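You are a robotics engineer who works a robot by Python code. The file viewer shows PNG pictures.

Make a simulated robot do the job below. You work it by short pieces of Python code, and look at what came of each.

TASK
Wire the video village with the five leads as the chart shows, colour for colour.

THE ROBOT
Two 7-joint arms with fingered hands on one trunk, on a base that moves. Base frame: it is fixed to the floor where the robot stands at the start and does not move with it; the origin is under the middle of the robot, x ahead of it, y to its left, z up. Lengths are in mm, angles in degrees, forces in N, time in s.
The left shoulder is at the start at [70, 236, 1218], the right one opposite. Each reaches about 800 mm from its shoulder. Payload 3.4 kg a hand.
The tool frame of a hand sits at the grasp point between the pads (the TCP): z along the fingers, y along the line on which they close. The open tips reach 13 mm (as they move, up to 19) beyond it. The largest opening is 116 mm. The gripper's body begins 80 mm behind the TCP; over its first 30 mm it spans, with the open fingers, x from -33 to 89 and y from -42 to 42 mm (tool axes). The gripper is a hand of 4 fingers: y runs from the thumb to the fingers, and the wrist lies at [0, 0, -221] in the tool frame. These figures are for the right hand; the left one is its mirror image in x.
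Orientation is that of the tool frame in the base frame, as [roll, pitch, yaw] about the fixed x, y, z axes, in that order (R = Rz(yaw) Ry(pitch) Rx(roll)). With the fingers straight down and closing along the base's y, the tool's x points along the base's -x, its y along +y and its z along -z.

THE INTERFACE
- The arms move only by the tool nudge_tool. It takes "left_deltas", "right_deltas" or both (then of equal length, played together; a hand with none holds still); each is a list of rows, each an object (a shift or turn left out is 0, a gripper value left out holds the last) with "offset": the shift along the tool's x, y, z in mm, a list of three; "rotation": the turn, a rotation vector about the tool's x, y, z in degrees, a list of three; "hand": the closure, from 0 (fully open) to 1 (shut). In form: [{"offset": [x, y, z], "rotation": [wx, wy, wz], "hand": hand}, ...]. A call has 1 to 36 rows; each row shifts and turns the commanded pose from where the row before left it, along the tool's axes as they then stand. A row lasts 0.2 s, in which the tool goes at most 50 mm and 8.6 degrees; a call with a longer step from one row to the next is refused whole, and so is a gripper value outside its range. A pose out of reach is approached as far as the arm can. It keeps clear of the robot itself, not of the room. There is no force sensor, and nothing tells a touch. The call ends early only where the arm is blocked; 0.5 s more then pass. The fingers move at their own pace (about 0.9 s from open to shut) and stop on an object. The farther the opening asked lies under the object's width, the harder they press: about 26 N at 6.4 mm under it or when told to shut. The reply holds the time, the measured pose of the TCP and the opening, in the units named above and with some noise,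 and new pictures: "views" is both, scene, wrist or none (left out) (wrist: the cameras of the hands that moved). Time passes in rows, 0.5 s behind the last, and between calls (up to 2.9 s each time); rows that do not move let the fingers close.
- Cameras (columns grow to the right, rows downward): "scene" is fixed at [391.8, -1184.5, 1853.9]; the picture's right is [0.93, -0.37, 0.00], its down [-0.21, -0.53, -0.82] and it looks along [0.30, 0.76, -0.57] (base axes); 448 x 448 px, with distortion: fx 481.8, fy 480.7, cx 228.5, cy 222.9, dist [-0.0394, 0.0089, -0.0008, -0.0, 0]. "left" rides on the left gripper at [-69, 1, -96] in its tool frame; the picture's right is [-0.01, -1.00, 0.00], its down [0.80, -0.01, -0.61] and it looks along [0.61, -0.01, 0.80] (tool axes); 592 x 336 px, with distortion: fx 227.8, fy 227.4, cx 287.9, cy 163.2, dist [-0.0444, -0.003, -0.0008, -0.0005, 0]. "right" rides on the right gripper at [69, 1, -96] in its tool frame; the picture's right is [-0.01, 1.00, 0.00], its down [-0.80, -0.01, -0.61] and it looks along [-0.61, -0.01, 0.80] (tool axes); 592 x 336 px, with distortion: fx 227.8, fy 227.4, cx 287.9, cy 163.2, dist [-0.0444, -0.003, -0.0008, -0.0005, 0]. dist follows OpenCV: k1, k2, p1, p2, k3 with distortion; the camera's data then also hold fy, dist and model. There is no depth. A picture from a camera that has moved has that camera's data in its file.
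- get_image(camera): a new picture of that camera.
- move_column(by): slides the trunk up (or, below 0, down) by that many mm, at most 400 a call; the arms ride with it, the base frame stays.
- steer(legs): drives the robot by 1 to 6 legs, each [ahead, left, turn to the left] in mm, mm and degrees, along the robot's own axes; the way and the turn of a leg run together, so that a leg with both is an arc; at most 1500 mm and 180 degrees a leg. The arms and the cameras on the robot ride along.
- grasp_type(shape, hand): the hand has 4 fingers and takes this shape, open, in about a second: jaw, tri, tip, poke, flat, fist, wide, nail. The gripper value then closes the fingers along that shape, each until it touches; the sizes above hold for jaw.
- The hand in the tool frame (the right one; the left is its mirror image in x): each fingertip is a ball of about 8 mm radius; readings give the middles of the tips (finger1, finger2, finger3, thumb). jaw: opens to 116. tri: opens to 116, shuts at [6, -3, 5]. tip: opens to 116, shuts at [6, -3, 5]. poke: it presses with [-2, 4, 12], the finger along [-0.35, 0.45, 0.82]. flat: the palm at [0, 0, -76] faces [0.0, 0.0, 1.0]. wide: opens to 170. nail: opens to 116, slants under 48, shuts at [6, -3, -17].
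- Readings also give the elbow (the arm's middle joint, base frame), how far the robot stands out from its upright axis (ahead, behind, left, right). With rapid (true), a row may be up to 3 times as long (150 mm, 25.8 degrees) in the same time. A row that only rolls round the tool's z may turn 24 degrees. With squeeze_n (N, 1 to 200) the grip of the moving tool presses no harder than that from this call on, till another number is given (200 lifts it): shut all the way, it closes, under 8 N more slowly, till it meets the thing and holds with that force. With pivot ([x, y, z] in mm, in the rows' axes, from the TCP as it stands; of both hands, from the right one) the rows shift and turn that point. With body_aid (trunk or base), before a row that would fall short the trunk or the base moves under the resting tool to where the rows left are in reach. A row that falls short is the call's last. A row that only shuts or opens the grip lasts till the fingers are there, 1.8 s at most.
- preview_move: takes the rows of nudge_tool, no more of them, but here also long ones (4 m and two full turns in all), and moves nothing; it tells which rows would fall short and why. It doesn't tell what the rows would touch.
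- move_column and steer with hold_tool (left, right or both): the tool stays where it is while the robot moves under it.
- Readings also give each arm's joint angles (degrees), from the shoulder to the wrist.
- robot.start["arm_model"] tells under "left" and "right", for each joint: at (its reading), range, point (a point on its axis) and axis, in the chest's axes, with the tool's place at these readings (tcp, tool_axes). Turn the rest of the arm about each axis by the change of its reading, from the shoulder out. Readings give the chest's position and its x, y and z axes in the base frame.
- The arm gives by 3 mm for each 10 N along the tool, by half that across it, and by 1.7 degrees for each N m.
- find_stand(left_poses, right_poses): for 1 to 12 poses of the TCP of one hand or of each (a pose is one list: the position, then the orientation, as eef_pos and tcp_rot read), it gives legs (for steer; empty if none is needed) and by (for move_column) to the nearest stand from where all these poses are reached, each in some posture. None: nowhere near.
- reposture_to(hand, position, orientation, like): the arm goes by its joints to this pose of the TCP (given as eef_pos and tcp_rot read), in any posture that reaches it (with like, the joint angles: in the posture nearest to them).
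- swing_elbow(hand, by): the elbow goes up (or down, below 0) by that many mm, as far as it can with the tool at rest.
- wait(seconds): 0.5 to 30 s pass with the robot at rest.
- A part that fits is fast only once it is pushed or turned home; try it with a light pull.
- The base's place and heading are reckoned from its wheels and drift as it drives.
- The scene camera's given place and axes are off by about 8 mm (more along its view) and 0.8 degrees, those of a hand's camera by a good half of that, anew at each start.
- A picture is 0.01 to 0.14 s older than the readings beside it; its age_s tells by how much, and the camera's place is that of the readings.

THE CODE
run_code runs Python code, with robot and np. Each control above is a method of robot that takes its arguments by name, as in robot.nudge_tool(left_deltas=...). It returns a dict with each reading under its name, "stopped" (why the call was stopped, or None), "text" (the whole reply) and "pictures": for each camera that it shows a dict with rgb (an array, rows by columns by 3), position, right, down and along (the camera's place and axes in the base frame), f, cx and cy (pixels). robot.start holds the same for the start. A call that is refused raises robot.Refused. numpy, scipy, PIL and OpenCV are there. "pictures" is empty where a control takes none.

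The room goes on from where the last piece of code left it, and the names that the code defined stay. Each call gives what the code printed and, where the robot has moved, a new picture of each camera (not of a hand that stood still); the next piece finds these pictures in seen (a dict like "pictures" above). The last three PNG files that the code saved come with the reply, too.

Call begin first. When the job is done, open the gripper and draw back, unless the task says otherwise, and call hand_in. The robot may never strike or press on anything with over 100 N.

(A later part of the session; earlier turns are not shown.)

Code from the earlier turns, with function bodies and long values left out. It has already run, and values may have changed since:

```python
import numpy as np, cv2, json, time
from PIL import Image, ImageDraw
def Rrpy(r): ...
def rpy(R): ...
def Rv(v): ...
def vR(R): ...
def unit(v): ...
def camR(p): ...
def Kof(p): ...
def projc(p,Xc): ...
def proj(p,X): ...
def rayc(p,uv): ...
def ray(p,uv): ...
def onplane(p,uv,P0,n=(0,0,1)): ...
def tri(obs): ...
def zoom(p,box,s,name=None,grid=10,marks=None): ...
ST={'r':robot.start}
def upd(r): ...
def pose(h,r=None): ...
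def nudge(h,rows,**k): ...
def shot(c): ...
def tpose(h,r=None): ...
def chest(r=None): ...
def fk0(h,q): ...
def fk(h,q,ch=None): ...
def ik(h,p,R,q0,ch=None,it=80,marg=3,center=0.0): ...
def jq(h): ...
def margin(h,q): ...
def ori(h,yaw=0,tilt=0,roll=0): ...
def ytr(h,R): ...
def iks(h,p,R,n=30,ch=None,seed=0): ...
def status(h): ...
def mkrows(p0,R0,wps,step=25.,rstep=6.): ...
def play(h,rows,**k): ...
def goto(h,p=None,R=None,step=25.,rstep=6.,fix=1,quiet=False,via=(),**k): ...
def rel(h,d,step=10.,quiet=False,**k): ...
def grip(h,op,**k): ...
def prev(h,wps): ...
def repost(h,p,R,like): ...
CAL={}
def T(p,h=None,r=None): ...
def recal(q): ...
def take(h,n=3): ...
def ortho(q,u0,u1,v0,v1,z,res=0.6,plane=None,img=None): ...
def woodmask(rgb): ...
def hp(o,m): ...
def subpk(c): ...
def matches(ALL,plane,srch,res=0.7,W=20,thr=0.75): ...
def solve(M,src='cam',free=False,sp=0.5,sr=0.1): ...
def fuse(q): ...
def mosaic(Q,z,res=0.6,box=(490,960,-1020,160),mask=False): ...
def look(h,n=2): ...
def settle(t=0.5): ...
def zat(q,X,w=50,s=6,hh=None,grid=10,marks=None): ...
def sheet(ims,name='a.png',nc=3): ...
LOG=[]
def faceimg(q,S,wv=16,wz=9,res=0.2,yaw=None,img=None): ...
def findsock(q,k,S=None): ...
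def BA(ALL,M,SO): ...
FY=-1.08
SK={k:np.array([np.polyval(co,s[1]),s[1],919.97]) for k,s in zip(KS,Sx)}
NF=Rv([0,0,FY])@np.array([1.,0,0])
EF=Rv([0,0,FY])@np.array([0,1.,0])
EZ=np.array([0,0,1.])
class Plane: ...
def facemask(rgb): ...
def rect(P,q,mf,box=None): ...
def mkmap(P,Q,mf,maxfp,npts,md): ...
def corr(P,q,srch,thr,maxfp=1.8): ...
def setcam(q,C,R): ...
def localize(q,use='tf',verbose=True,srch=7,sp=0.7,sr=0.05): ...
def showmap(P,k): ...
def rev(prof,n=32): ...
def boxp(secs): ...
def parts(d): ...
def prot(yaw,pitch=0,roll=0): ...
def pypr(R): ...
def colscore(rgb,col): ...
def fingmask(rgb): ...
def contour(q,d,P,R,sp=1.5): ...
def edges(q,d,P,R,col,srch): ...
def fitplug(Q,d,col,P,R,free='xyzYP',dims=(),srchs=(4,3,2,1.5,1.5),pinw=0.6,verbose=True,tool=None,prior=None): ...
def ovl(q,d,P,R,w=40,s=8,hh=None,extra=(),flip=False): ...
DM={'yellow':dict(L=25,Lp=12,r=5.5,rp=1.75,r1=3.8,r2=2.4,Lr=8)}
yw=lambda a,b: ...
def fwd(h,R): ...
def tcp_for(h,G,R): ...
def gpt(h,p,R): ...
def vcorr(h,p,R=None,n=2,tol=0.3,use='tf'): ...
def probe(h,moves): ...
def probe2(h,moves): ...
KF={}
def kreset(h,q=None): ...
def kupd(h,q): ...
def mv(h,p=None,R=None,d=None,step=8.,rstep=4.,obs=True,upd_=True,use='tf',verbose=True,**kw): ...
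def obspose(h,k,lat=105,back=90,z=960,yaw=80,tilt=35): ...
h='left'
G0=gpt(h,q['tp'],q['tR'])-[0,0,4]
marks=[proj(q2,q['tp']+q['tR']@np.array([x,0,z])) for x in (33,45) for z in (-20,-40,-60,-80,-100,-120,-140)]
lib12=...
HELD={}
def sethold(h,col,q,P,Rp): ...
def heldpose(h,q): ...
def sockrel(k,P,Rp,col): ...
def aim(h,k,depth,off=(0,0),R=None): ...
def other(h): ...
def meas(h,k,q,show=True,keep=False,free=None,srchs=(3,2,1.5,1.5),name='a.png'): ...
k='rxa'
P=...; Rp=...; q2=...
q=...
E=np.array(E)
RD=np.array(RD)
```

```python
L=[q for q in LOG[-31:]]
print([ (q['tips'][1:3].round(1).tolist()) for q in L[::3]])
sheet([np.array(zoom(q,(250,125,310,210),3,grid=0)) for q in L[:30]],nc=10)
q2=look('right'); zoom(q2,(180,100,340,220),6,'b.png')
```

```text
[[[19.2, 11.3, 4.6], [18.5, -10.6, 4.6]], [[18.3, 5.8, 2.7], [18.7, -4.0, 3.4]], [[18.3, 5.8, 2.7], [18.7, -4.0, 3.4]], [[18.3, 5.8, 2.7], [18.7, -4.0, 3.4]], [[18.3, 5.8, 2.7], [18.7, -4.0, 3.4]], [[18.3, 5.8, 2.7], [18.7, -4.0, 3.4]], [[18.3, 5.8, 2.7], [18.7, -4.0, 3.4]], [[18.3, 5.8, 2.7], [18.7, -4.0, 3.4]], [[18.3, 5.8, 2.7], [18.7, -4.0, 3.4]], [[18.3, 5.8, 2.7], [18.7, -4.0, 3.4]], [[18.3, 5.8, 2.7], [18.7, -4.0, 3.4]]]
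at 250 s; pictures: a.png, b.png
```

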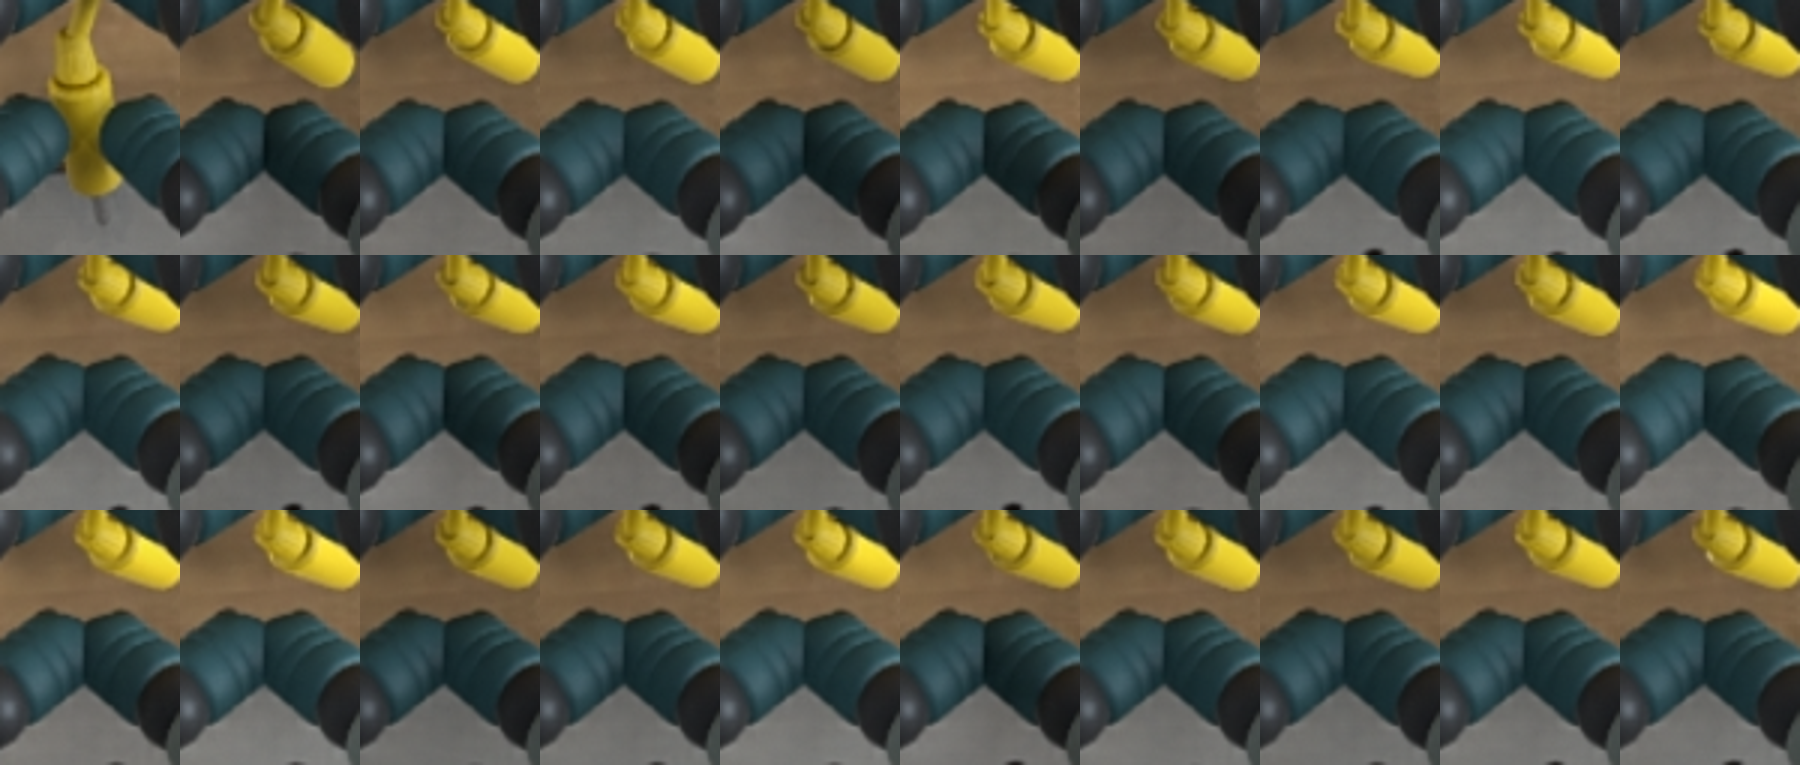

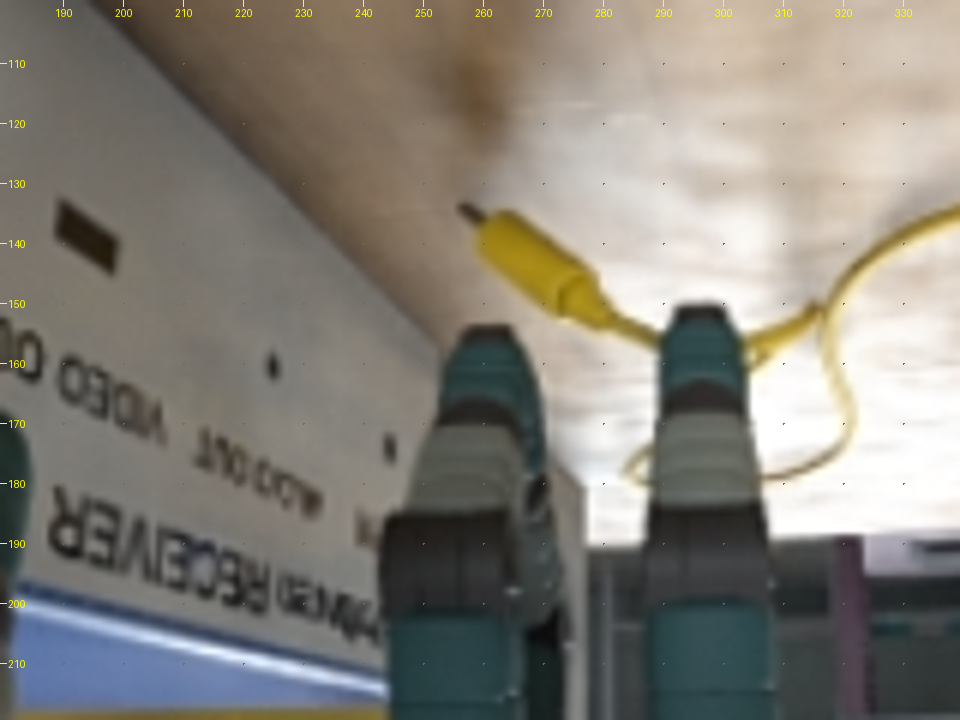

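```python
h='left'
mv(h,[845,-300,928],obs=False); mv(h,[822,-300,897],step=5,obs=False)
grip(h,30); mv(h,d=[0,0,45],obs=False)
q=localize(look(h)); q2=localize(look('right'))
o,_,_=ortho(q,740,920,-400,-200,885.8,0.25); Image.fromarray(o).save('a.png')
```

```text
loc left [ 0.32 -1.14 -0.31 -0.   -0.07 -0.07] [90, 30] 0.08 tcp [ 820.38 -300.32  941.39] [-8.12  0.33 -0.19]
loc right [ 0.38 -0.38  0.13  0.05 -0.09  0.01] [49, 12] 0.1 tcp [ 841.46 -428.94  962.56] [79.31 35.1   0.21]
at 257 s; pictures: scene, left, a.png
```

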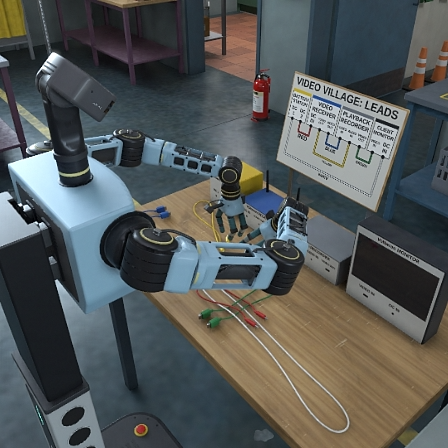

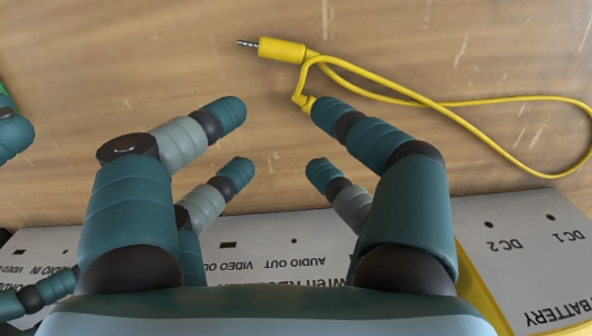

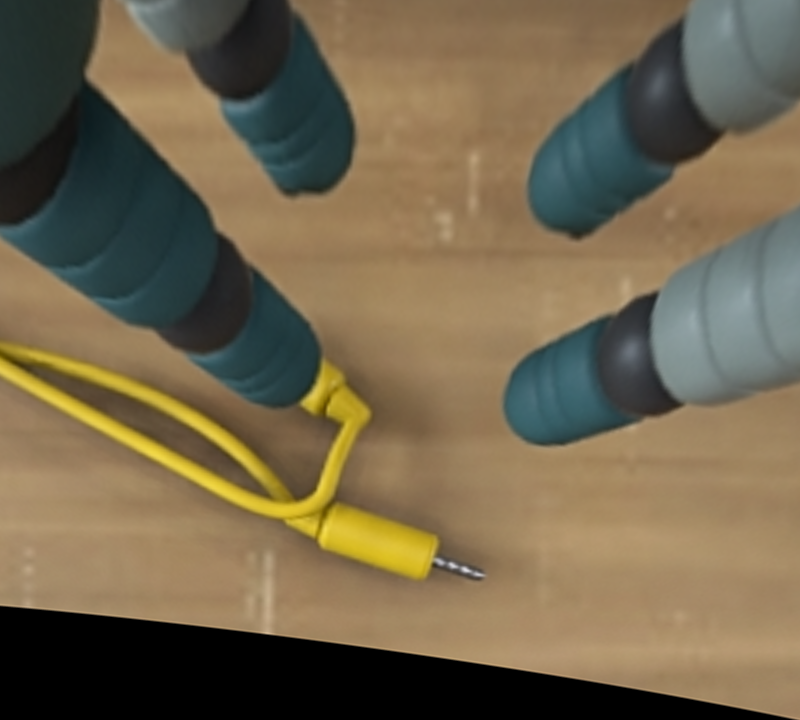

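```python
goto('right',(800,-470,1000),ori('right',70,30),fix=0)
upd(robot.grasp_type(shape='nail',hand='left')); kreset(h)
q=mv(h,[815,-290,925],ori(h,50),step=15,rstep=7)
q=mv(h,[815,-290,915],ori(h,50)); 
def top(q,C,w=60,z=885.8,res=0.2):
    o,_,_=ortho(q,C[0]-w,C[0]+w,C[1]-w,C[1]+w,z,res); im=Image.fromarray(o); d=ImageDraw.Draw(im)
    g=10 if w<=80 else 20 if w<=160 else 50
    us=[u for u in range(int(C[0]-w),int(C[0]+w)) if u%g==0]; vs=[v for v in range(int(C[1]-w),int(C[1]+w)) if v%g==0]
    for u in us: d.text((2,(C[0]+w-u)/res-5),str(u),fill=(255,255,255))
    for v in vs: d.text(((C[1]+w-v)/res-12,2),str(v),fill=(255,255,255))
    for u in us:
        for v in vs:
            x,y=(C[1]+w-v)/res,(C[0]+w-u)/res; d.ellipse([x-1,y-1,x+1,y+1],fill=(255,0,255))
    return np.array(im)
sheet([top(q,(825,-280),70)])
```

```text
right p [ 798.5 -471.  1000.7] ytr [70.1 29.9 -0.1] open 115.5 q [74.2, 38.0, -87.6, 91.1, 87.2, -54.3, -110.4] elb [ 555. -799. 1238.] chest [ 267. -417. 1299.] t 258.9
left at [ 815.65 -290.64  924.96] [49.7 -0.   0.2] err [ 0.65 -0.64 -0.04] [113, 4] open 116.0
left at [ 815.07 -290.    916.02] [49.7 -0.   0.3] err [0.07 0.   1.02] [105, 3] open 116.0
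at 263 s; pictures: scene, right, left, a.png
```

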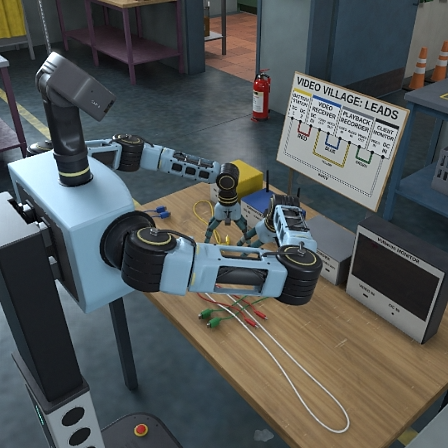

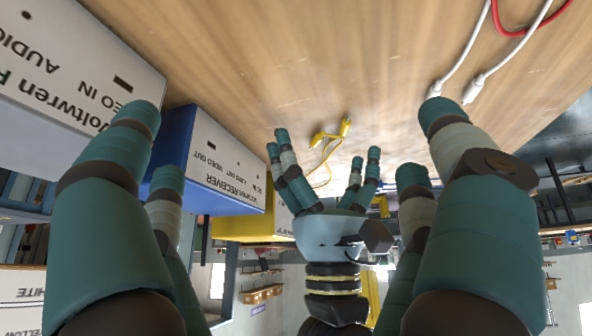

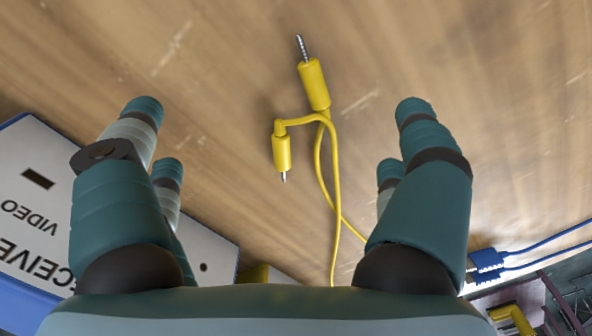

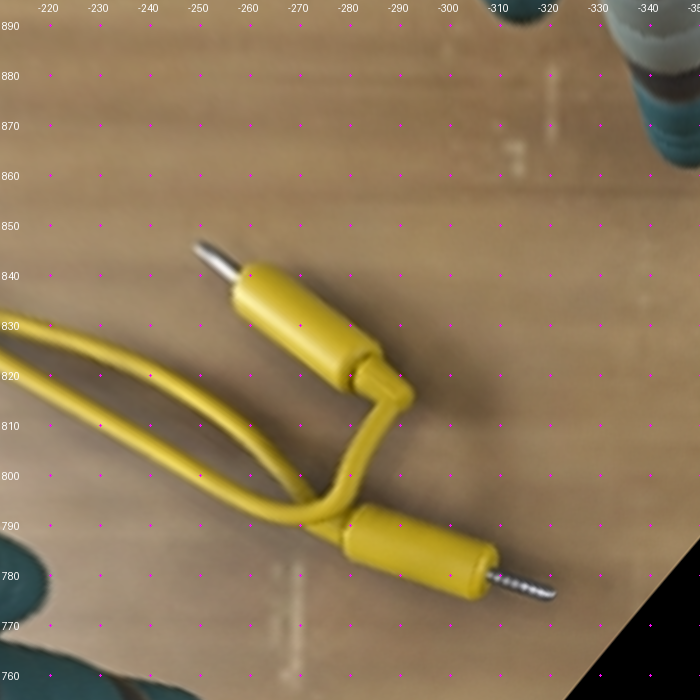

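```python
q=mv(h,[800,-300,935],ori(h,-105),step=15,rstep=7)
goto('right',(780,-400,935),ori('right',75,42),fix=0)
q2=localize(look('right')); ims=[]
for op in [24,12]:
    r=grip(h,op); print(r['left_opening'],r['left_fingertips'])
    q2=localize(look('right',4),verbose=False); q=localize(look(h),verbose=False)
    marks=[proj(q2,q['tp']+q['tR']@np.array([19,y,z])) for y in (-40,-20,0,20,40) for z in (-10,-18,-30)]
    ims.append(zat(q2,q['tp']+q['tR']@np.array([19,0,-30]),80,9,35,marks=marks))
sheet(ims,nc=1)
```

```text
left at [ 798.94 -300.09  934.04] [-105.1   -0.     0.1] err [-1.06 -0.09 -0.96] [116, 19] open 116.0
right p [ 778.9 -397.7  934.1] ytr [74.7 41.8 -0.2] open 115.5 q [62.6, 30.8, -88.3, 84.7, 87.2, -37.1, -120.3] elb [ 553. -768. 1188.] chest [ 265. -418. 1300.] t 269.4
loc right [ 0.79 -0.93 -0.15  0.06  0.01 -0.  ] [44, 1] 0.09 tcp [ 780.12 -398.88  933.79] [74.7  41.85 -0.21]
24.5 [[-18.9, 19.7, -17.6], [18.8, 19.6, -17.5], [19.0, -20.3, -17.0], [-19.5, -20.1, -18.3]]
11.3 [[-18.8, 12.3, -17.5], [18.8, 14.1, -16.6], [19.4, -13.2, -17.3], [-18.9, -13.4, -16.8]]
at 273 s; pictures: scene, right, left, a.png
```

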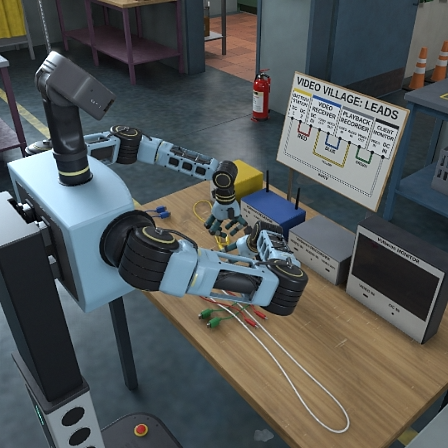

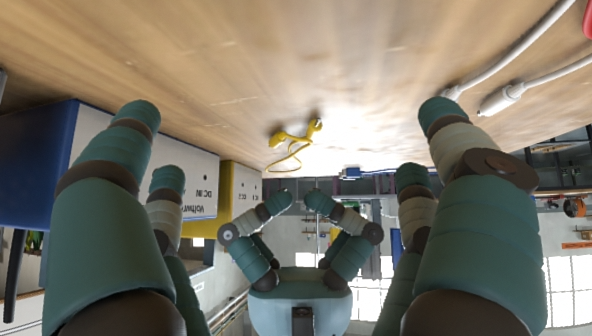

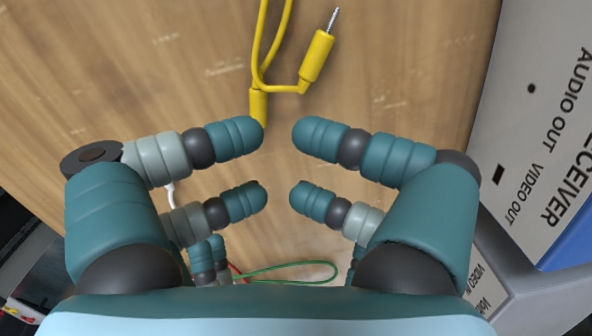

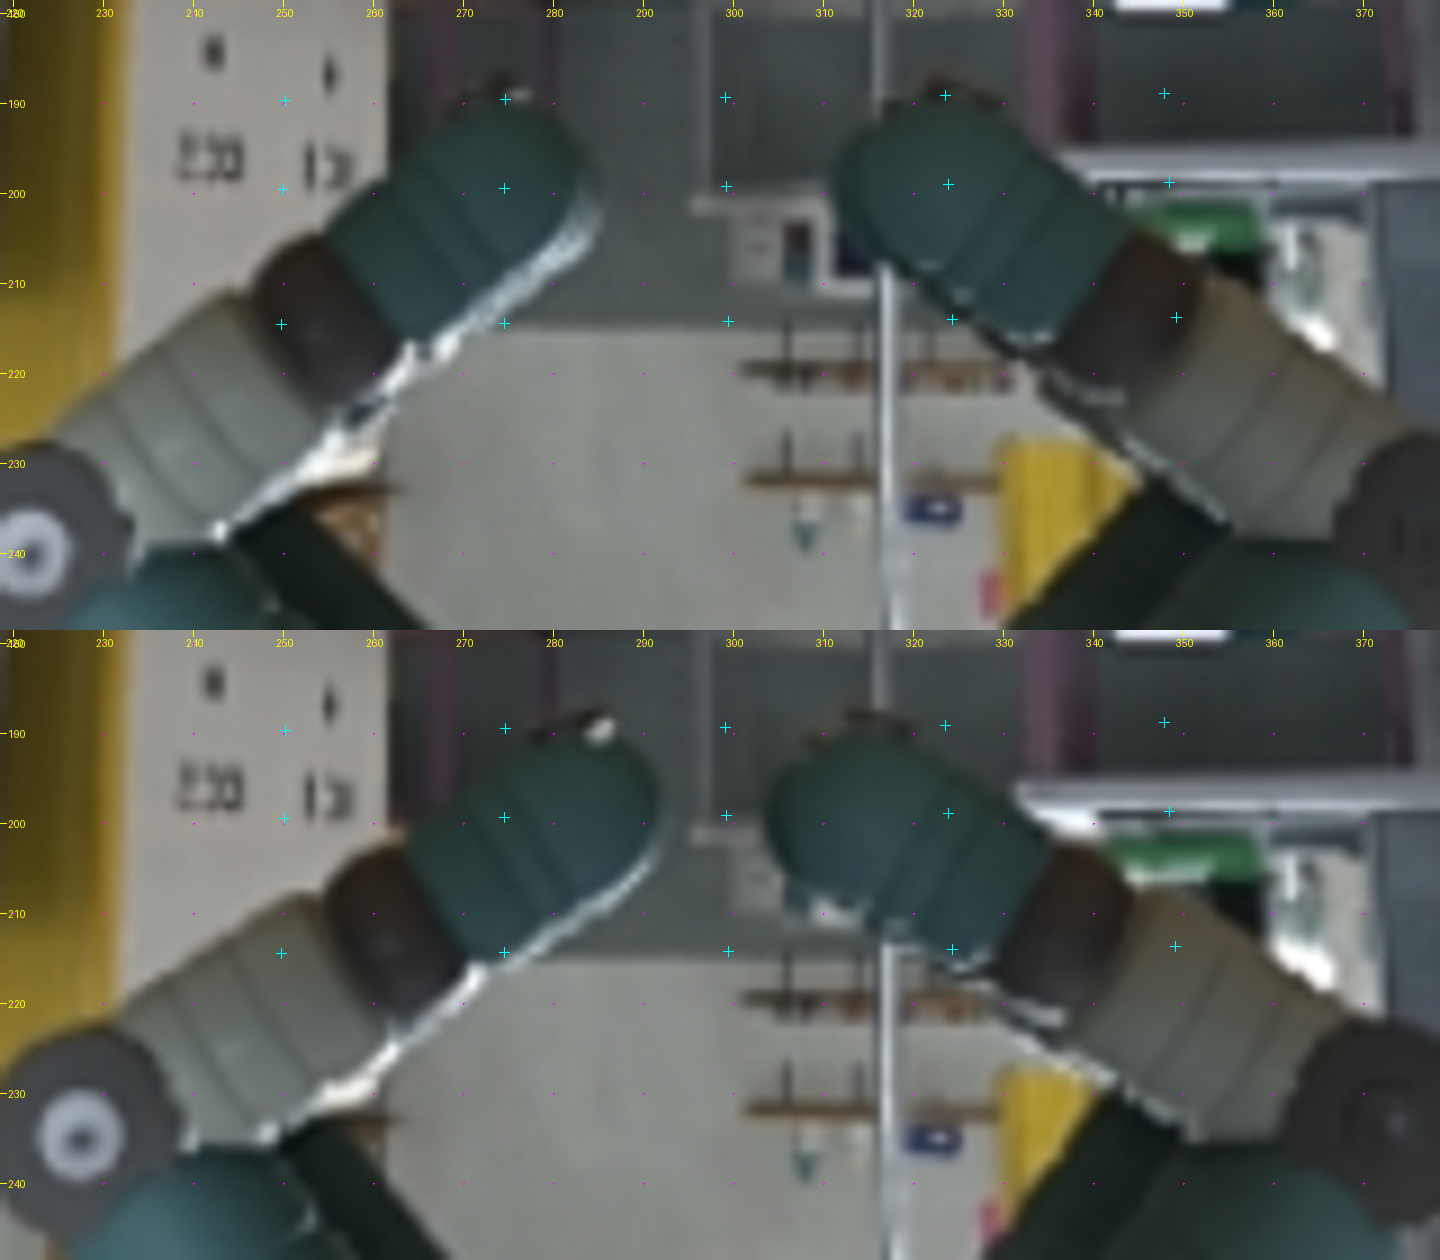

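```python
lib13 = r'''
TZ={'jaw':4.3,'nail':-17.3}
def shape(h): return ST['r'][h+'_shape']
def tcp_for(h,G,R): return np.array(G,float)-19*fwd(h,R)-TZ[shape(h)]*R[:,2]
def gpt(h,p,R): return p+19*fwd(h,R)+TZ[shape(h)]*R[:,2]
def kupd(h,q):
    k=KF[h]; e=q['tp']-k['p']
    if np.linalg.norm(e)>3.5+3*k['v']**.5: print('jump',e); kreset(h,q); return
    k['v']+=0.25**2
    g=k['v']/(k['v']+0.4**2); k['p']=k['p']+g*e; k['v']*=1-g; k['R']=q['tR'].copy()
def tablefit(Q,col,front,yaw,roll=0,z=None,free='xyY',**kw):
    z=z or 880+(DM[col]['r'] if 'r' in DM[col] else DM[col]['t'] if abs(np.sin(np.radians(roll)))<.5 else DM[col]['w'])
    return fitplug(Q,DM[col],col,[front[0],front[1],z],prot(yaw,0,roll),free=free,**kw)[:2]
'''
open('lib13.py','w').write(lib13); exec(lib13)
goto('right',(760,-480,1000),ori('right',70,30),fix=0)
h='left'; grip(h,19)
qa=[x for x in LOG if x.get('h')=='left' and abs(ytr('left',x['tR'])[0]-49.7)<1][-1]
PA,RA=tablefit([qa,q],'yellow',(838,-259),52,free='xyzYP')
R=ori(h,pypr(RA)[0],-25); G=PA-RA[:,0]*9; G[2]=888.7
q=mv(h,tcp_for(h,G+[0,0,35],R),R,step=15,rstep=7)
q=mv(h,tcp_for(h,G+[0,0,12],R),R)
q=mv(h,tcp_for(h,G+[0,0,4],R),R)
q2=localize(look('right'))
sheet([ovl(q,DM['yellow'],PA,RA,70,6,60),zat(q2,G,60,7,50)])
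```

```text
right p [ 761.3 -480.   999.8] ytr [70.4 30.2  0.4] open 115.5 q [72.9, 44.4, -87.7, 101.5, 84.2, -53.6, -105.8] elb [ 536. -823. 1238.] chest [ 266. -417. 1299.] t 274.1
plug [ 836.88 -260.9   887.05] [53.3  1.4 -0. ] tip [ 845.24 -249.68  887.39] n [86, 122] res 0.29 sd [0.05 0.04 0.19 0.13 0.59] {}
left at [ 818.02 -288.2   916.86] [ 53.3 -24.9   0. ] err [ 1.19 -0.43  0.8 ] [131, 1] open 18.8
left at [ 816.06 -287.66  891.71] [ 53.3 -25.    0.1] err [-0.77  0.12 -1.34] [102, 1] open 18.8
left at [ 816.38 -287.92  885.01] [ 53.3 -24.9   0.1] err [-0.45 -0.15 -0.04] [91, 0] open 18.8
loc right [ 0.36 -0.45  0.62  0.08 -0.01  0.01] [85, 13] 0.12 tcp [ 761.62 -481.24 1000.47] [70.35 30.24  0.49]
at 283 s; pictures: scene, right, left, a.png
```

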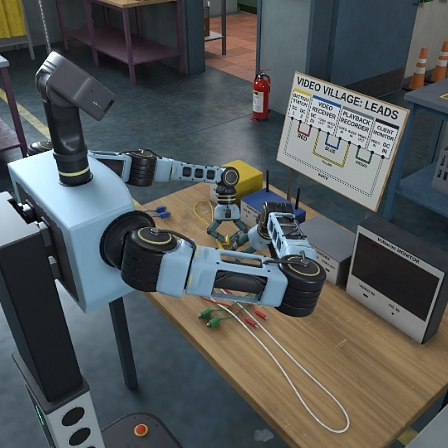

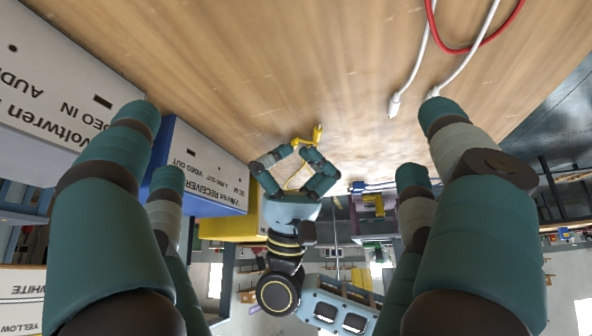

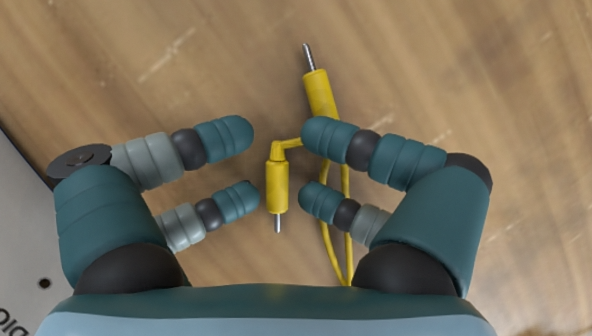

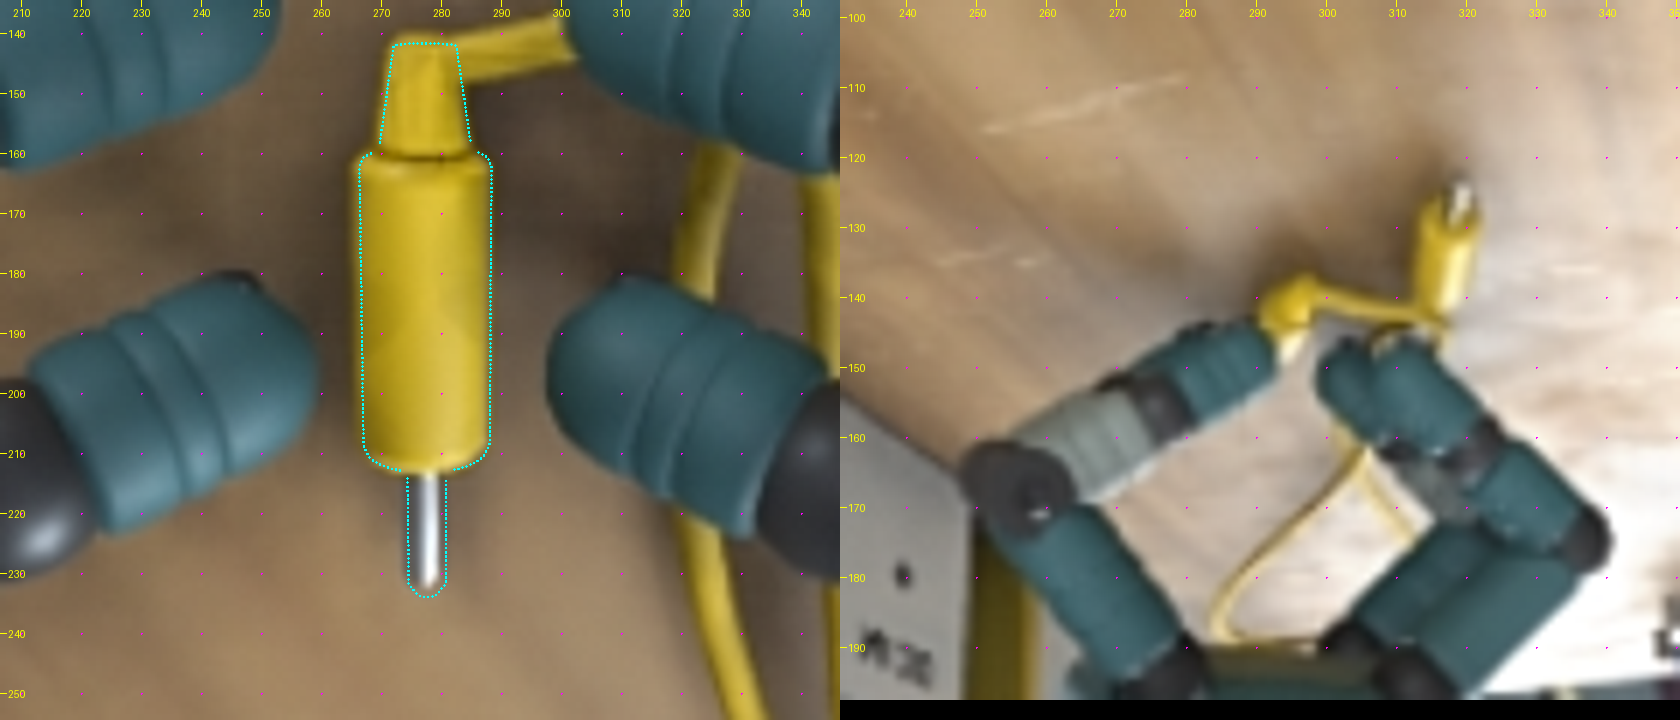

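```python
q=mv(h,tcp_for(h,G+[0,0,-0.5],R),R,upd_=False)
r=grip(h,0,squeeze_n=8); print(r['left_opening'],r['left_fingertips'])
q=localize(look(h)); ims=[np.array(zoom(q,(240,120,320,250),4))]
q=mv(h,d=[0,0,40],step=8); print(ST['r']['left_fingertips']); ims.append(np.array(zoom(q,(240,120,320,250),4)))
q=mv(h,tcp_for(h,[790,-200,940],ori(h,-100,-25)),ori(h,-100,-25),step=15,rstep=7); print(ST['r']['left_fingertips']); ims.append(np.array(zoom(q,(240,120,320,250),4)))
q=mv(h,d=[-50,-10,-35]); print(ST['r']['left_fingertips']); ims.append(np.array(zoom(q,(240,120,320,250),4)))
settle(20); q=look(h); print(ST['r']['left_fingertips']); ims.append(np.array(zoom(q,(240,120,320,250),4)))
sheet(ims,nc=5)
```

```text
left at [ 817.28 -288.03  881.72] [ 53.4 -24.9  -0. ] err [ 0.45 -0.26  1.17] [81, 0] open 18.7
2.3 [[-19.0, 6.0, -18.0], [18.7, 11.3, -17.9], [19.3, -10.0, -17.9], [-18.9, -5.4, -18.7]]
loc left [ 0.03  0.01 -0.59 -0.05 -0.04 -0.06] [87, 0] 0.08 tcp [ 817.51 -288.29  881.15] [ 53.32 -24.76  -0.  ]
left at [ 817.93 -288.1   920.08] [ 53.3 -24.9   0.1] err [ 1.1  -0.33 -0.47] [146, 3] open 1.8
[[-19.0, 6.0, -18.0], [18.7, 11.3, -17.9], [19.3, -10.0, -17.9], [-18.9, -5.4, -18.7]]
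left at [ 815.1  -278.19  921.09] [ 39.  -25.2  -0.4] err [  20.84 -102.34  -11.26] [135, 3] open 1.8
jump [  20.84 -102.34  -11.26]
[[-19.0, 6.0, -18.0], [18.7, 11.3, -17.9], [19.3, -10.0, -17.9], [-18.9, -5.4, -18.7]]
left at [ 764.38 -287.64  889.55] [ 38.9 -24.8  -0.3] err [-0.73  0.54  3.47] [93, 0] open 1.7
[[-19.0, 6.0, -18.0], [19.1, 9.5, -17.9], [19.3, -10.0, -17.9], [-18.9, -5.4, -18.7]]
[[-19.0, 6.0, -18.0], [19.1, 9.5, -17.9], [19.3, -10.0, -17.9], [-18.9, -5.4, -18.7]]
at 311 s; pictures: scene, left, a.png
```

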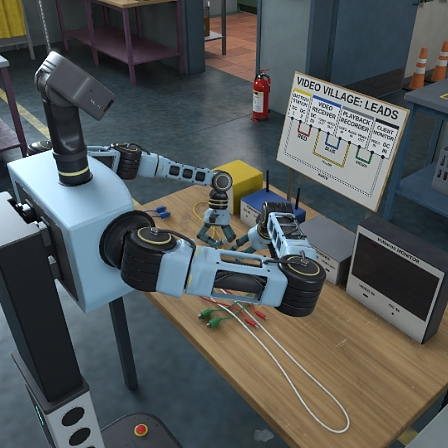

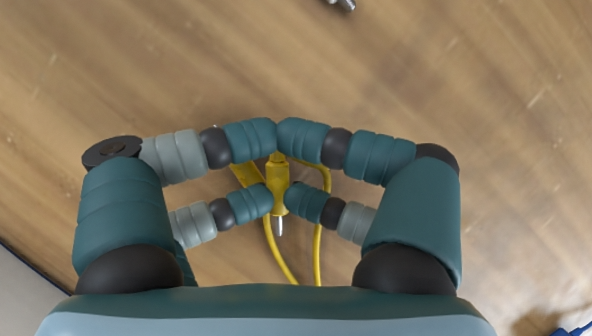

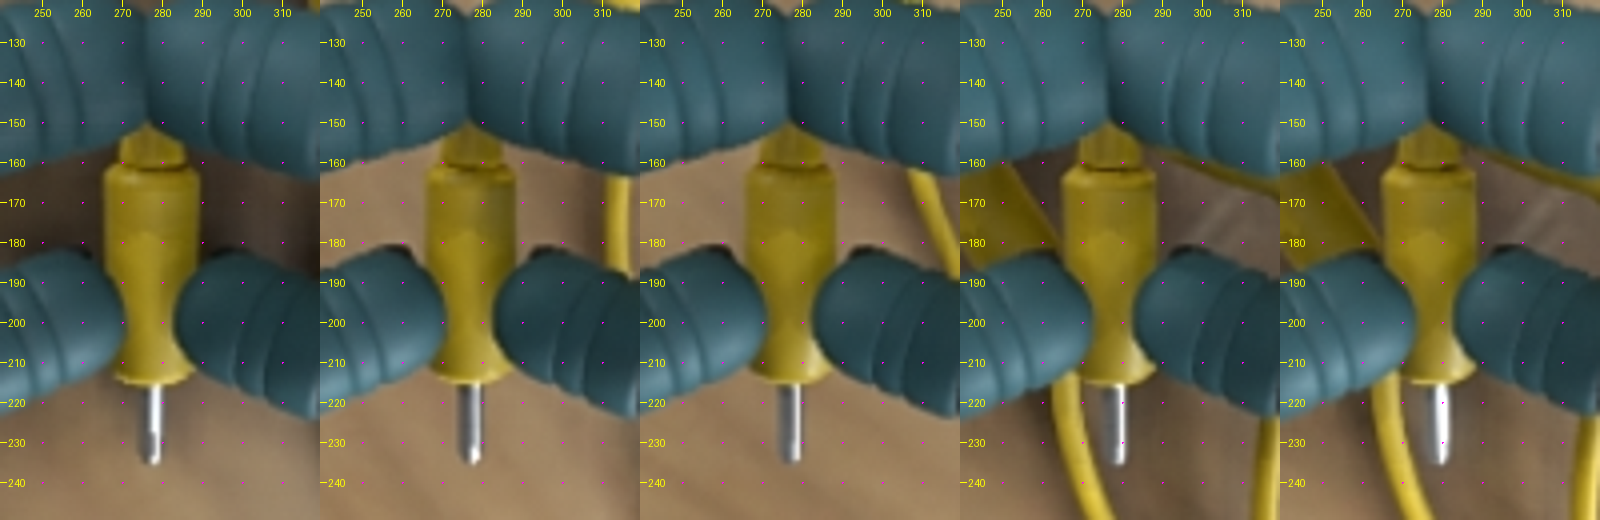

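```python
lib14 = r'''
class Short(Exception): pass
def play(h,rows,**k):
    for i in range(0,len(rows),36):
        r=nudge(h,rows[i:i+36],**k)
        t=r['text']; ex=[l for l in t.split('\n') if not l.startswith(('time_s','left_','right_','trunk travel','robot x','stands out','chest '))]
        ex=[l for l in ex if 'joints allow' not in l and l.strip()]
        if ex: print('REPLY:',ex)
        if r.get('stopped') or any(('short' in l or 'block' in l) for l in ex): kreset(h); raise Short(str(ex))
    return r
def mv(h,p=None,R=None,d=None,step=8.,rstep=4.,obs=True,upd_=True,use='tf',verbose=True,via=(),**kw):
    k=KF[h]; p=k['p'] if p is None else np.array(p,float)
    if d is not None: p=p+np.array(d,float)
    R1=k['R'] if R is None or np.linalg.norm(vR(k['R'].T@R))<0.45 else R
    L=np.linalg.norm(p-k['p']); A=np.linalg.norm(vR(k['R'].T@R1))
    r=play(h,mkrows(k['p'],k['R'],list(via)+[(p,R1)],step,rstep)+[{}],**kw)
    pm,Rm=tpose(h)
    if np.linalg.norm(pm-p)>10+0.02*L or np.linalg.norm(vR(Rm.T@R1))>4: kreset(h); status(h); raise Short('off target '+str(pm-p))
    k['p']=p.copy(); k['R']=R1; k['v']+=(0.15+0.015*L+0.03*A)**2
    if obs:
        q=localize(look(h),use,verbose=False)
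        if verbose: print(h,'at',q['tp'].round(2),ytr(h,q['tR']).round(1),'err',(q['tp']-p).round(2),q['loc'][1],'open',ST['r'][h+'_opening'])
        if upd_: kupd(h,q)
        return q
    elif L>30 or A>10: kreset(h)
def go(h,p,R,via=(),step=30,rstep=7):
    kreset(h); mv(h,p,R,via=via,step=step,rstep=rstep,obs=False); status(h)
'''
open('lib14.py','w').write(lib14); exec(lib14)
q=mv(h,d=[0,0,45]); status('left'); status('right')
prev(h,[(tcp_for(h,[790,-200,940],ori(h,-100,-25)),ori(h,-100,-25))])
```

```text
left at [ 763.24 -288.96  932.68] [ 38.9 -25.   -0.2] err [-1.21 -1.26 -1.53] [128, 3] open 0.0
left p [ 762.1 -288.7  932.8] ytr [ 38.9 -25.   -0.2] open 0.0 q [71.7, 26.8, -89.5, 60.5, 103.5, -82.9, -20.6] elb [ 574.  -86. 1218.] chest [ 266. -416. 1298.] t 313.6
right p [ 760.6 -480.9 1001.2] ytr [70.4 30.1  0.4] open 115.5 q [73.1, 44.5, -87.6, 101.6, 84.4, -54.0, -105.8] elb [ 539. -823. 1237.] chest [ 266. -416. 1298.] t 313.6
every row is in reach
left fingertips at the last pose, as now bent (base frame): [[804.0, 80.0, 956.0], [809.0, 45.0, 942.0], [821.0, 46.0, 942.0], [816.0, 81.0, 957.0]]
at 314 s; pictures: scene, left
```

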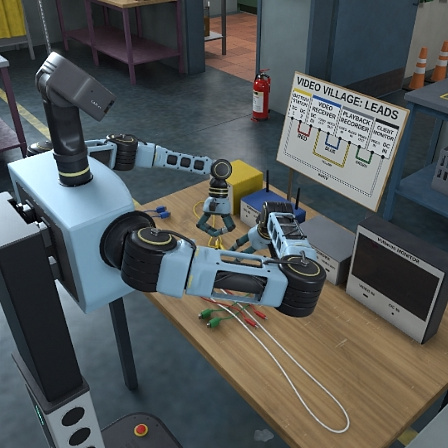

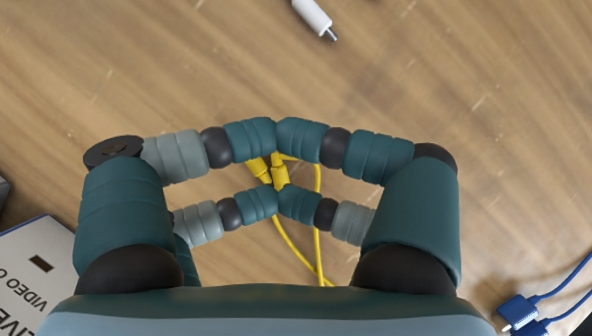

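```python
grip(h,116); q=mv(h,[775,-290,930],ori(h,39,0),step=15,rstep=7)
sheet([top(q,(790,-270),70)])
```

```text
left at [ 775.92 -288.45  929.46] [38.9  0.1 -0.3] err [ 0.92  1.55 -0.54] [117, 4] open 115.5
at 316 s; pictures: scene, left, a.png
```

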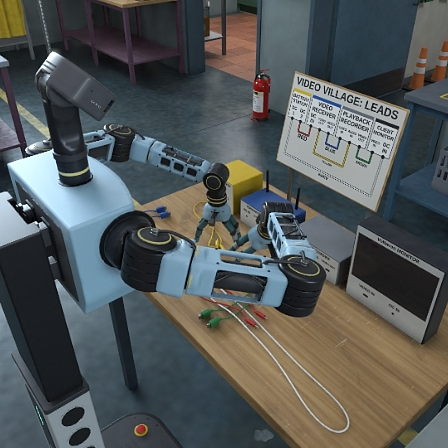

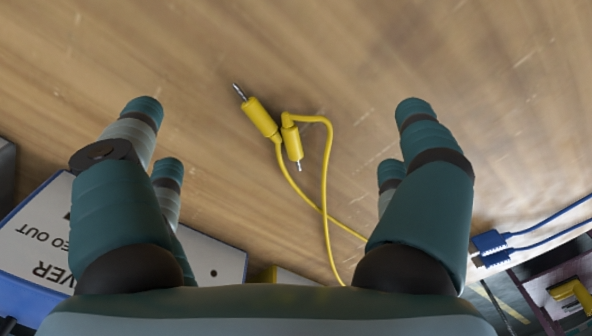

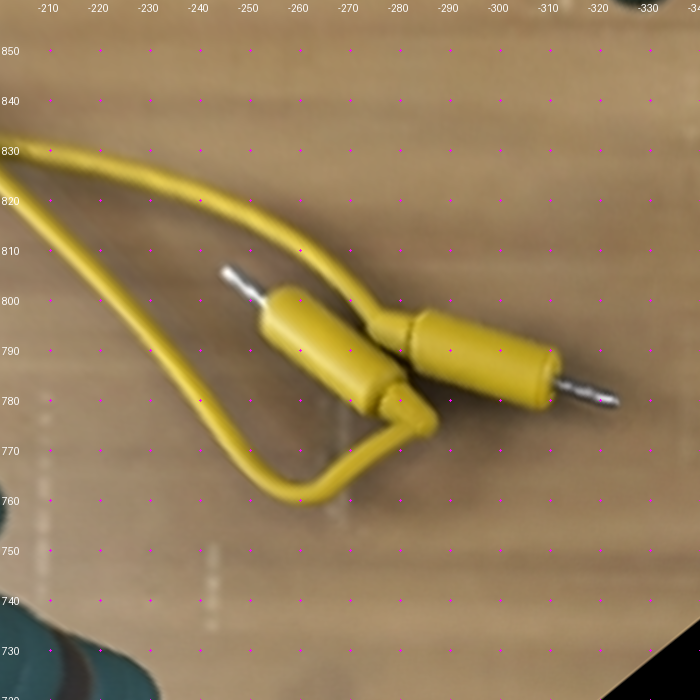

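```python
PB,RB=tablefit([q],'yellow',(784,-311),-106)
go('left',(740,-150,985),ori('left',-50,25),via=[((775,-270,985),ori('left',30,5))])
h='right'; upd(robot.grasp_type(shape='nail',hand=h)); grip(h,22)
R=ori(h,pypr(RB)[0],-22); G=PB-RB[:,0]*10; G[2]=889.8
go(h,tcp_for(h,G+[0,0,60],R),R,via=[((760,-430,1000),ori(h,-20,0))])
q=mv(h,tcp_for(h,G+[0,0,14],R),R)
PB,RB=tablefit([q],'yellow',PB,pypr(RB)[0]); G=PB-RB[:,0]*10; G[2]=889.8
q=mv(h,tcp_for(h,G+[0,0,4],R),R)
sheet([ovl(q,DM['yellow'],PB,RB,70,6,60)])
```

```text
plug [ 783.89 -309.98  885.75] [-107.9   -0.     0. ] tip [ 779.58 -323.3   885.75] n [105] res 0.24 sd [0.04 0.06 0.14] {}
left p [ 737.4 -150.   985.2] ytr [-49.9  24.7   0.2] open 115.5 q [81.8, 74.9, -100.7, 111.2, 87.1, -49.3, -104.9] elb [ 428.   74. 1278.] chest [ 264. -416. 1297.] t 319.3
right p [ 794.7 -278.5  939.8] ytr [-107.8  -21.9    0.4] open 21.6 q [66.5, -6.1, -82.5, 51.0, 71.4, -61.4, 73.0] elb [ 580. -595. 1198.] chest [ 265. -414. 1301.] t 329.5
right at [ 793.25 -278.75  896.75] [-108.   -22.1    0.4] err [-1.14 -1.2   1.88] [58, 0] open 21.6
plug [ 783.79 -310.18  885.75] [-107.5   -0.     0. ] tip [ 779.58 -323.53  885.75] n [115] res 0.33 sd [0.04 0.06 0.12] {}
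right at [ 795.1  -278.43  884.56] [-108.   -22.1    0.4] err [ 0.88 -0.71 -0.32] [43, 0] open 21.6
at 332 s; pictures: scene, right, left, a.png
```

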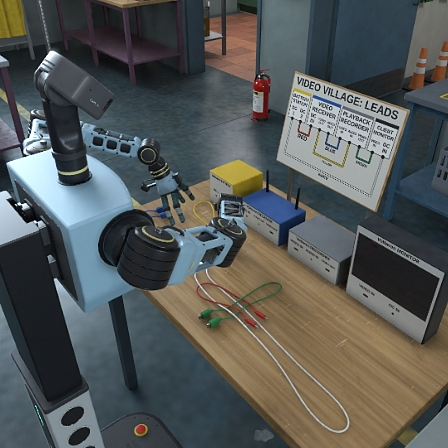

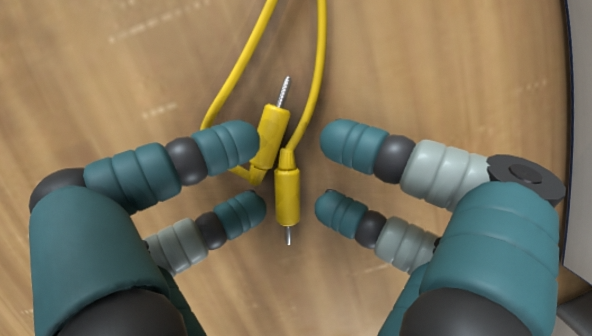

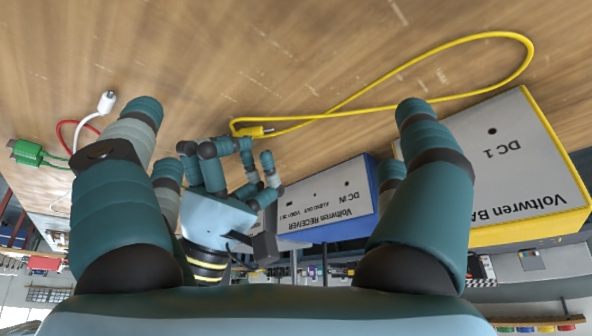

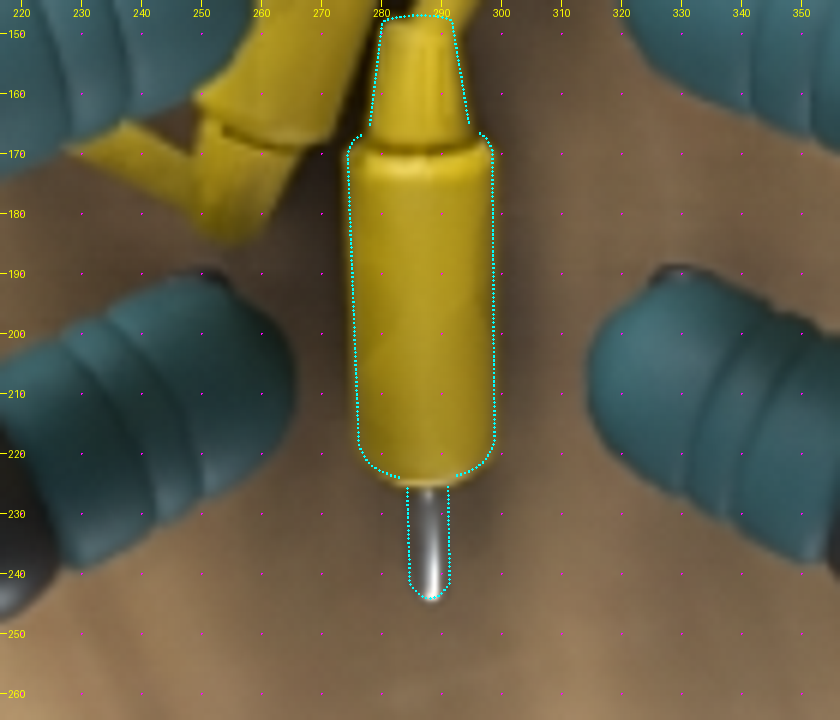

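```python
q=mv(h,tcp_for(h,G+[0,0,-2],R),R,upd_=False)
r=grip(h,0,squeeze_n=5); print(r['right_opening'],r['right_fingertips'])
q=localize(look(h)); ims=[np.array(zoom(q,(245,120,325,250),4))]
q=mv(h,d=[-3,-10,8],step=4); print(ST['r']['right_fingertips']); ims.append(np.array(zoom(q,(245,120,325,250),4)))
R=ori(h,-70,-22)
q=mv(h,tcp_for(h,[790,-430,892],R),R,step=12,rstep=5); print(ST['r']['right_fingertips']); ims.append(np.array(zoom(q,(245,120,325,250),4)))
sheet(ims,nc=5)
```

```text
right at [ 793.9  -277.47  880.4 ] [-108.   -22.1    0.5] err [-0.32  0.24  1.52] [41, 0] open 21.8
1.9 [[19.1, 6.8, -18.7], [-19.1, 12.0, -18.4], [-19.2, -11.0, -18.8], [19.2, -6.0, -18.0]]
loc right [ 0.15 -0.5   0.32  0.09  0.02  0.01] [49, 0] 0.13 tcp [ 794.09 -277.56  879.71] [-108.    -21.92    0.46]
right at [ 791.62 -287.23  885.93] [-108.   -22.1    0.4] err [ 0.4   0.48 -0.95] [52, 0] open 1.6
[[19.1, 6.8, -18.7], [-19.1, 12.0, -18.4], [-19.1, -11.3, -18.2], [19.2, -6.0, -18.0]]
right at [ 782.24 -407.25  883.76] [-70.1 -22.1   0.1] err [0.48 0.11 0.68] [39, 0] open 1.9
[[19.1, 6.8, -18.7], [-19.1, 12.0, -18.4], [-19.1, -11.3, -18.2], [19.2, -6.0, -18.0]]
at 338 s; pictures: scene, right, a.png
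```

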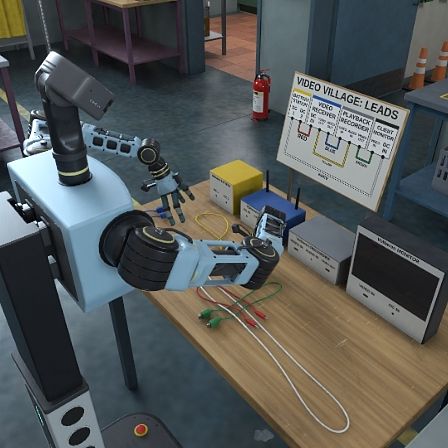

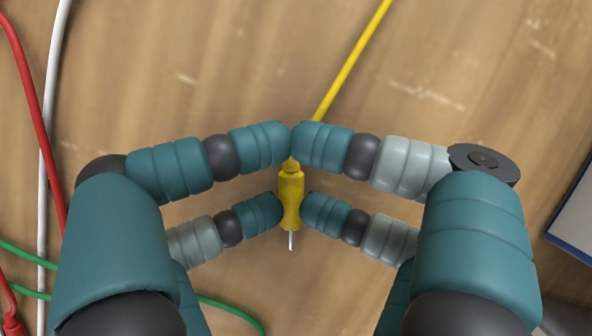

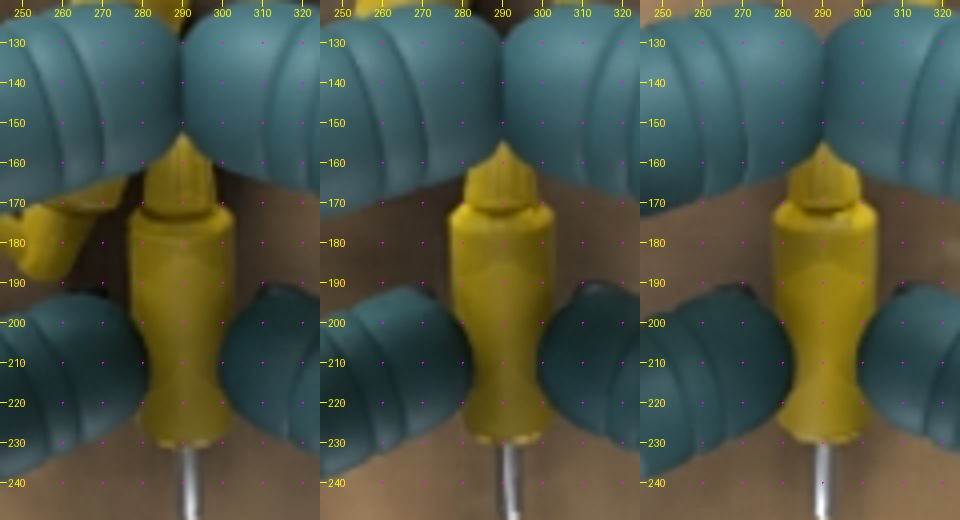

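```python
lib15 = r'''
def hover(h,col,P,Rp,s=17,op=22,tilt=0,zs=(14,4),roll=0,ovw=True):
    grip(h,op); rl=pypr(Rp)[2]
    for z in zs:
        R=ori(h,pypr(Rp)[0],tilt,roll); G=P-Rp[:,0]*s; G[2]=888.7+z+abs(np.sin(np.radians(tilt)))*3
        q=mv(h,tcp_for(h,G,R),R,step=12,rstep=5)
        P,Rp=tablefit([q],col,P,pypr(Rp)[0],rl)
    if ovw: sheet([ovl(q,DM[col],P,Rp,70,6,60)])
    return P,Rp,q
def pinch(h,col,P,Rp,s=17,press=2.,sq=10,lift=12,zb=888.7):
    R=KF[h]['R']; G=P-Rp[:,0]*s; G[2]=zb-press
    q=mv(h,tcp_for(h,G,R),None,upd_=False,step=3)
    r=grip(h,0,squeeze_n=sq); print('closed',r[h+'_opening'],r[h+'_fingertips'])
    q=localize(look(h),verbose=False); g=gpt(h,q['tp'],q['tR']); print('ball centre z',g[2].round(2))
    P1=P.copy(); d=g-P1; ey=np.cross(EZ,Rp[:,0]); P1=P1+ey*(d@ey)
    P1,R1=tablefit([q],col,P1,pypr(Rp)[0],pypr(Rp)[2]); sethold(h,col,q,P1,R1)
    q0=q; q=mv(h,d=[0,0,lift],step=5); print(ST['r'][h+'_fingertips'])
    return q0,q
def crop(q,s=4):
    c=projc(q,(np.array([19*(1 if q['h']=='left' else -1),0,q['tips'][1,2]])-CAL[q['h']][0])@CAL[q['h']][1])[0]
    return np.array(zoom(q,(c[0]-40,c[1]-70,c[0]+40,c[1]+60),s))
'''
open('lib15.py','w').write(lib15); exec(lib15)
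q=mv(h,d=[0,0,-2.5],upd_=False); grip(h,22); q=mv(h,d=[0,0,20])
PB,RB=tablefit([q],'yellow',np.array([790,-430])+10*np.array([np.cos(np.radians(-70)),np.sin(np.radians(-70))]),-70,srchs=(8,5,3,2,1.5))
PB,RB,q=hover(h,'yellow',PB,RB,zs=(18,))
p,Ro=obspose('left','reca',lat=135,z=970)
print(p)
```

```text
right at [ 782.25 -407.73  880.78] [-70. -22.   0.] err [ 0.02 -0.47 -0.47] [40, 0] open 1.9
right at [ 782.12 -407.8   901.63] [-70.1 -22.    0.2] err [-0.11 -0.55  0.38] [53, 0] open 22.8
plug [ 791.51 -441.07  885.75] [-80.4  -0.    0. ] tip [ 793.84 -454.88  885.75] n [120] res 0.23 sd [0.03 0.07 0.1 ] {}
right at [ 785.09 -406.38  888.51] [-80.5  -0.1  -0.3] err [-0.41 -0.8  -0.89] [40, 0] open 22.8
plug [ 791.53 -441.4   885.75] [-80.5  -0.    0. ] tip [ 793.83 -455.21  885.75] n [98] res 0.24 sd [0.03 0.09 0.11] {}
[ 844.89 -409.06  970.  ]
at 343 s; pictures: scene, right, a.png
```

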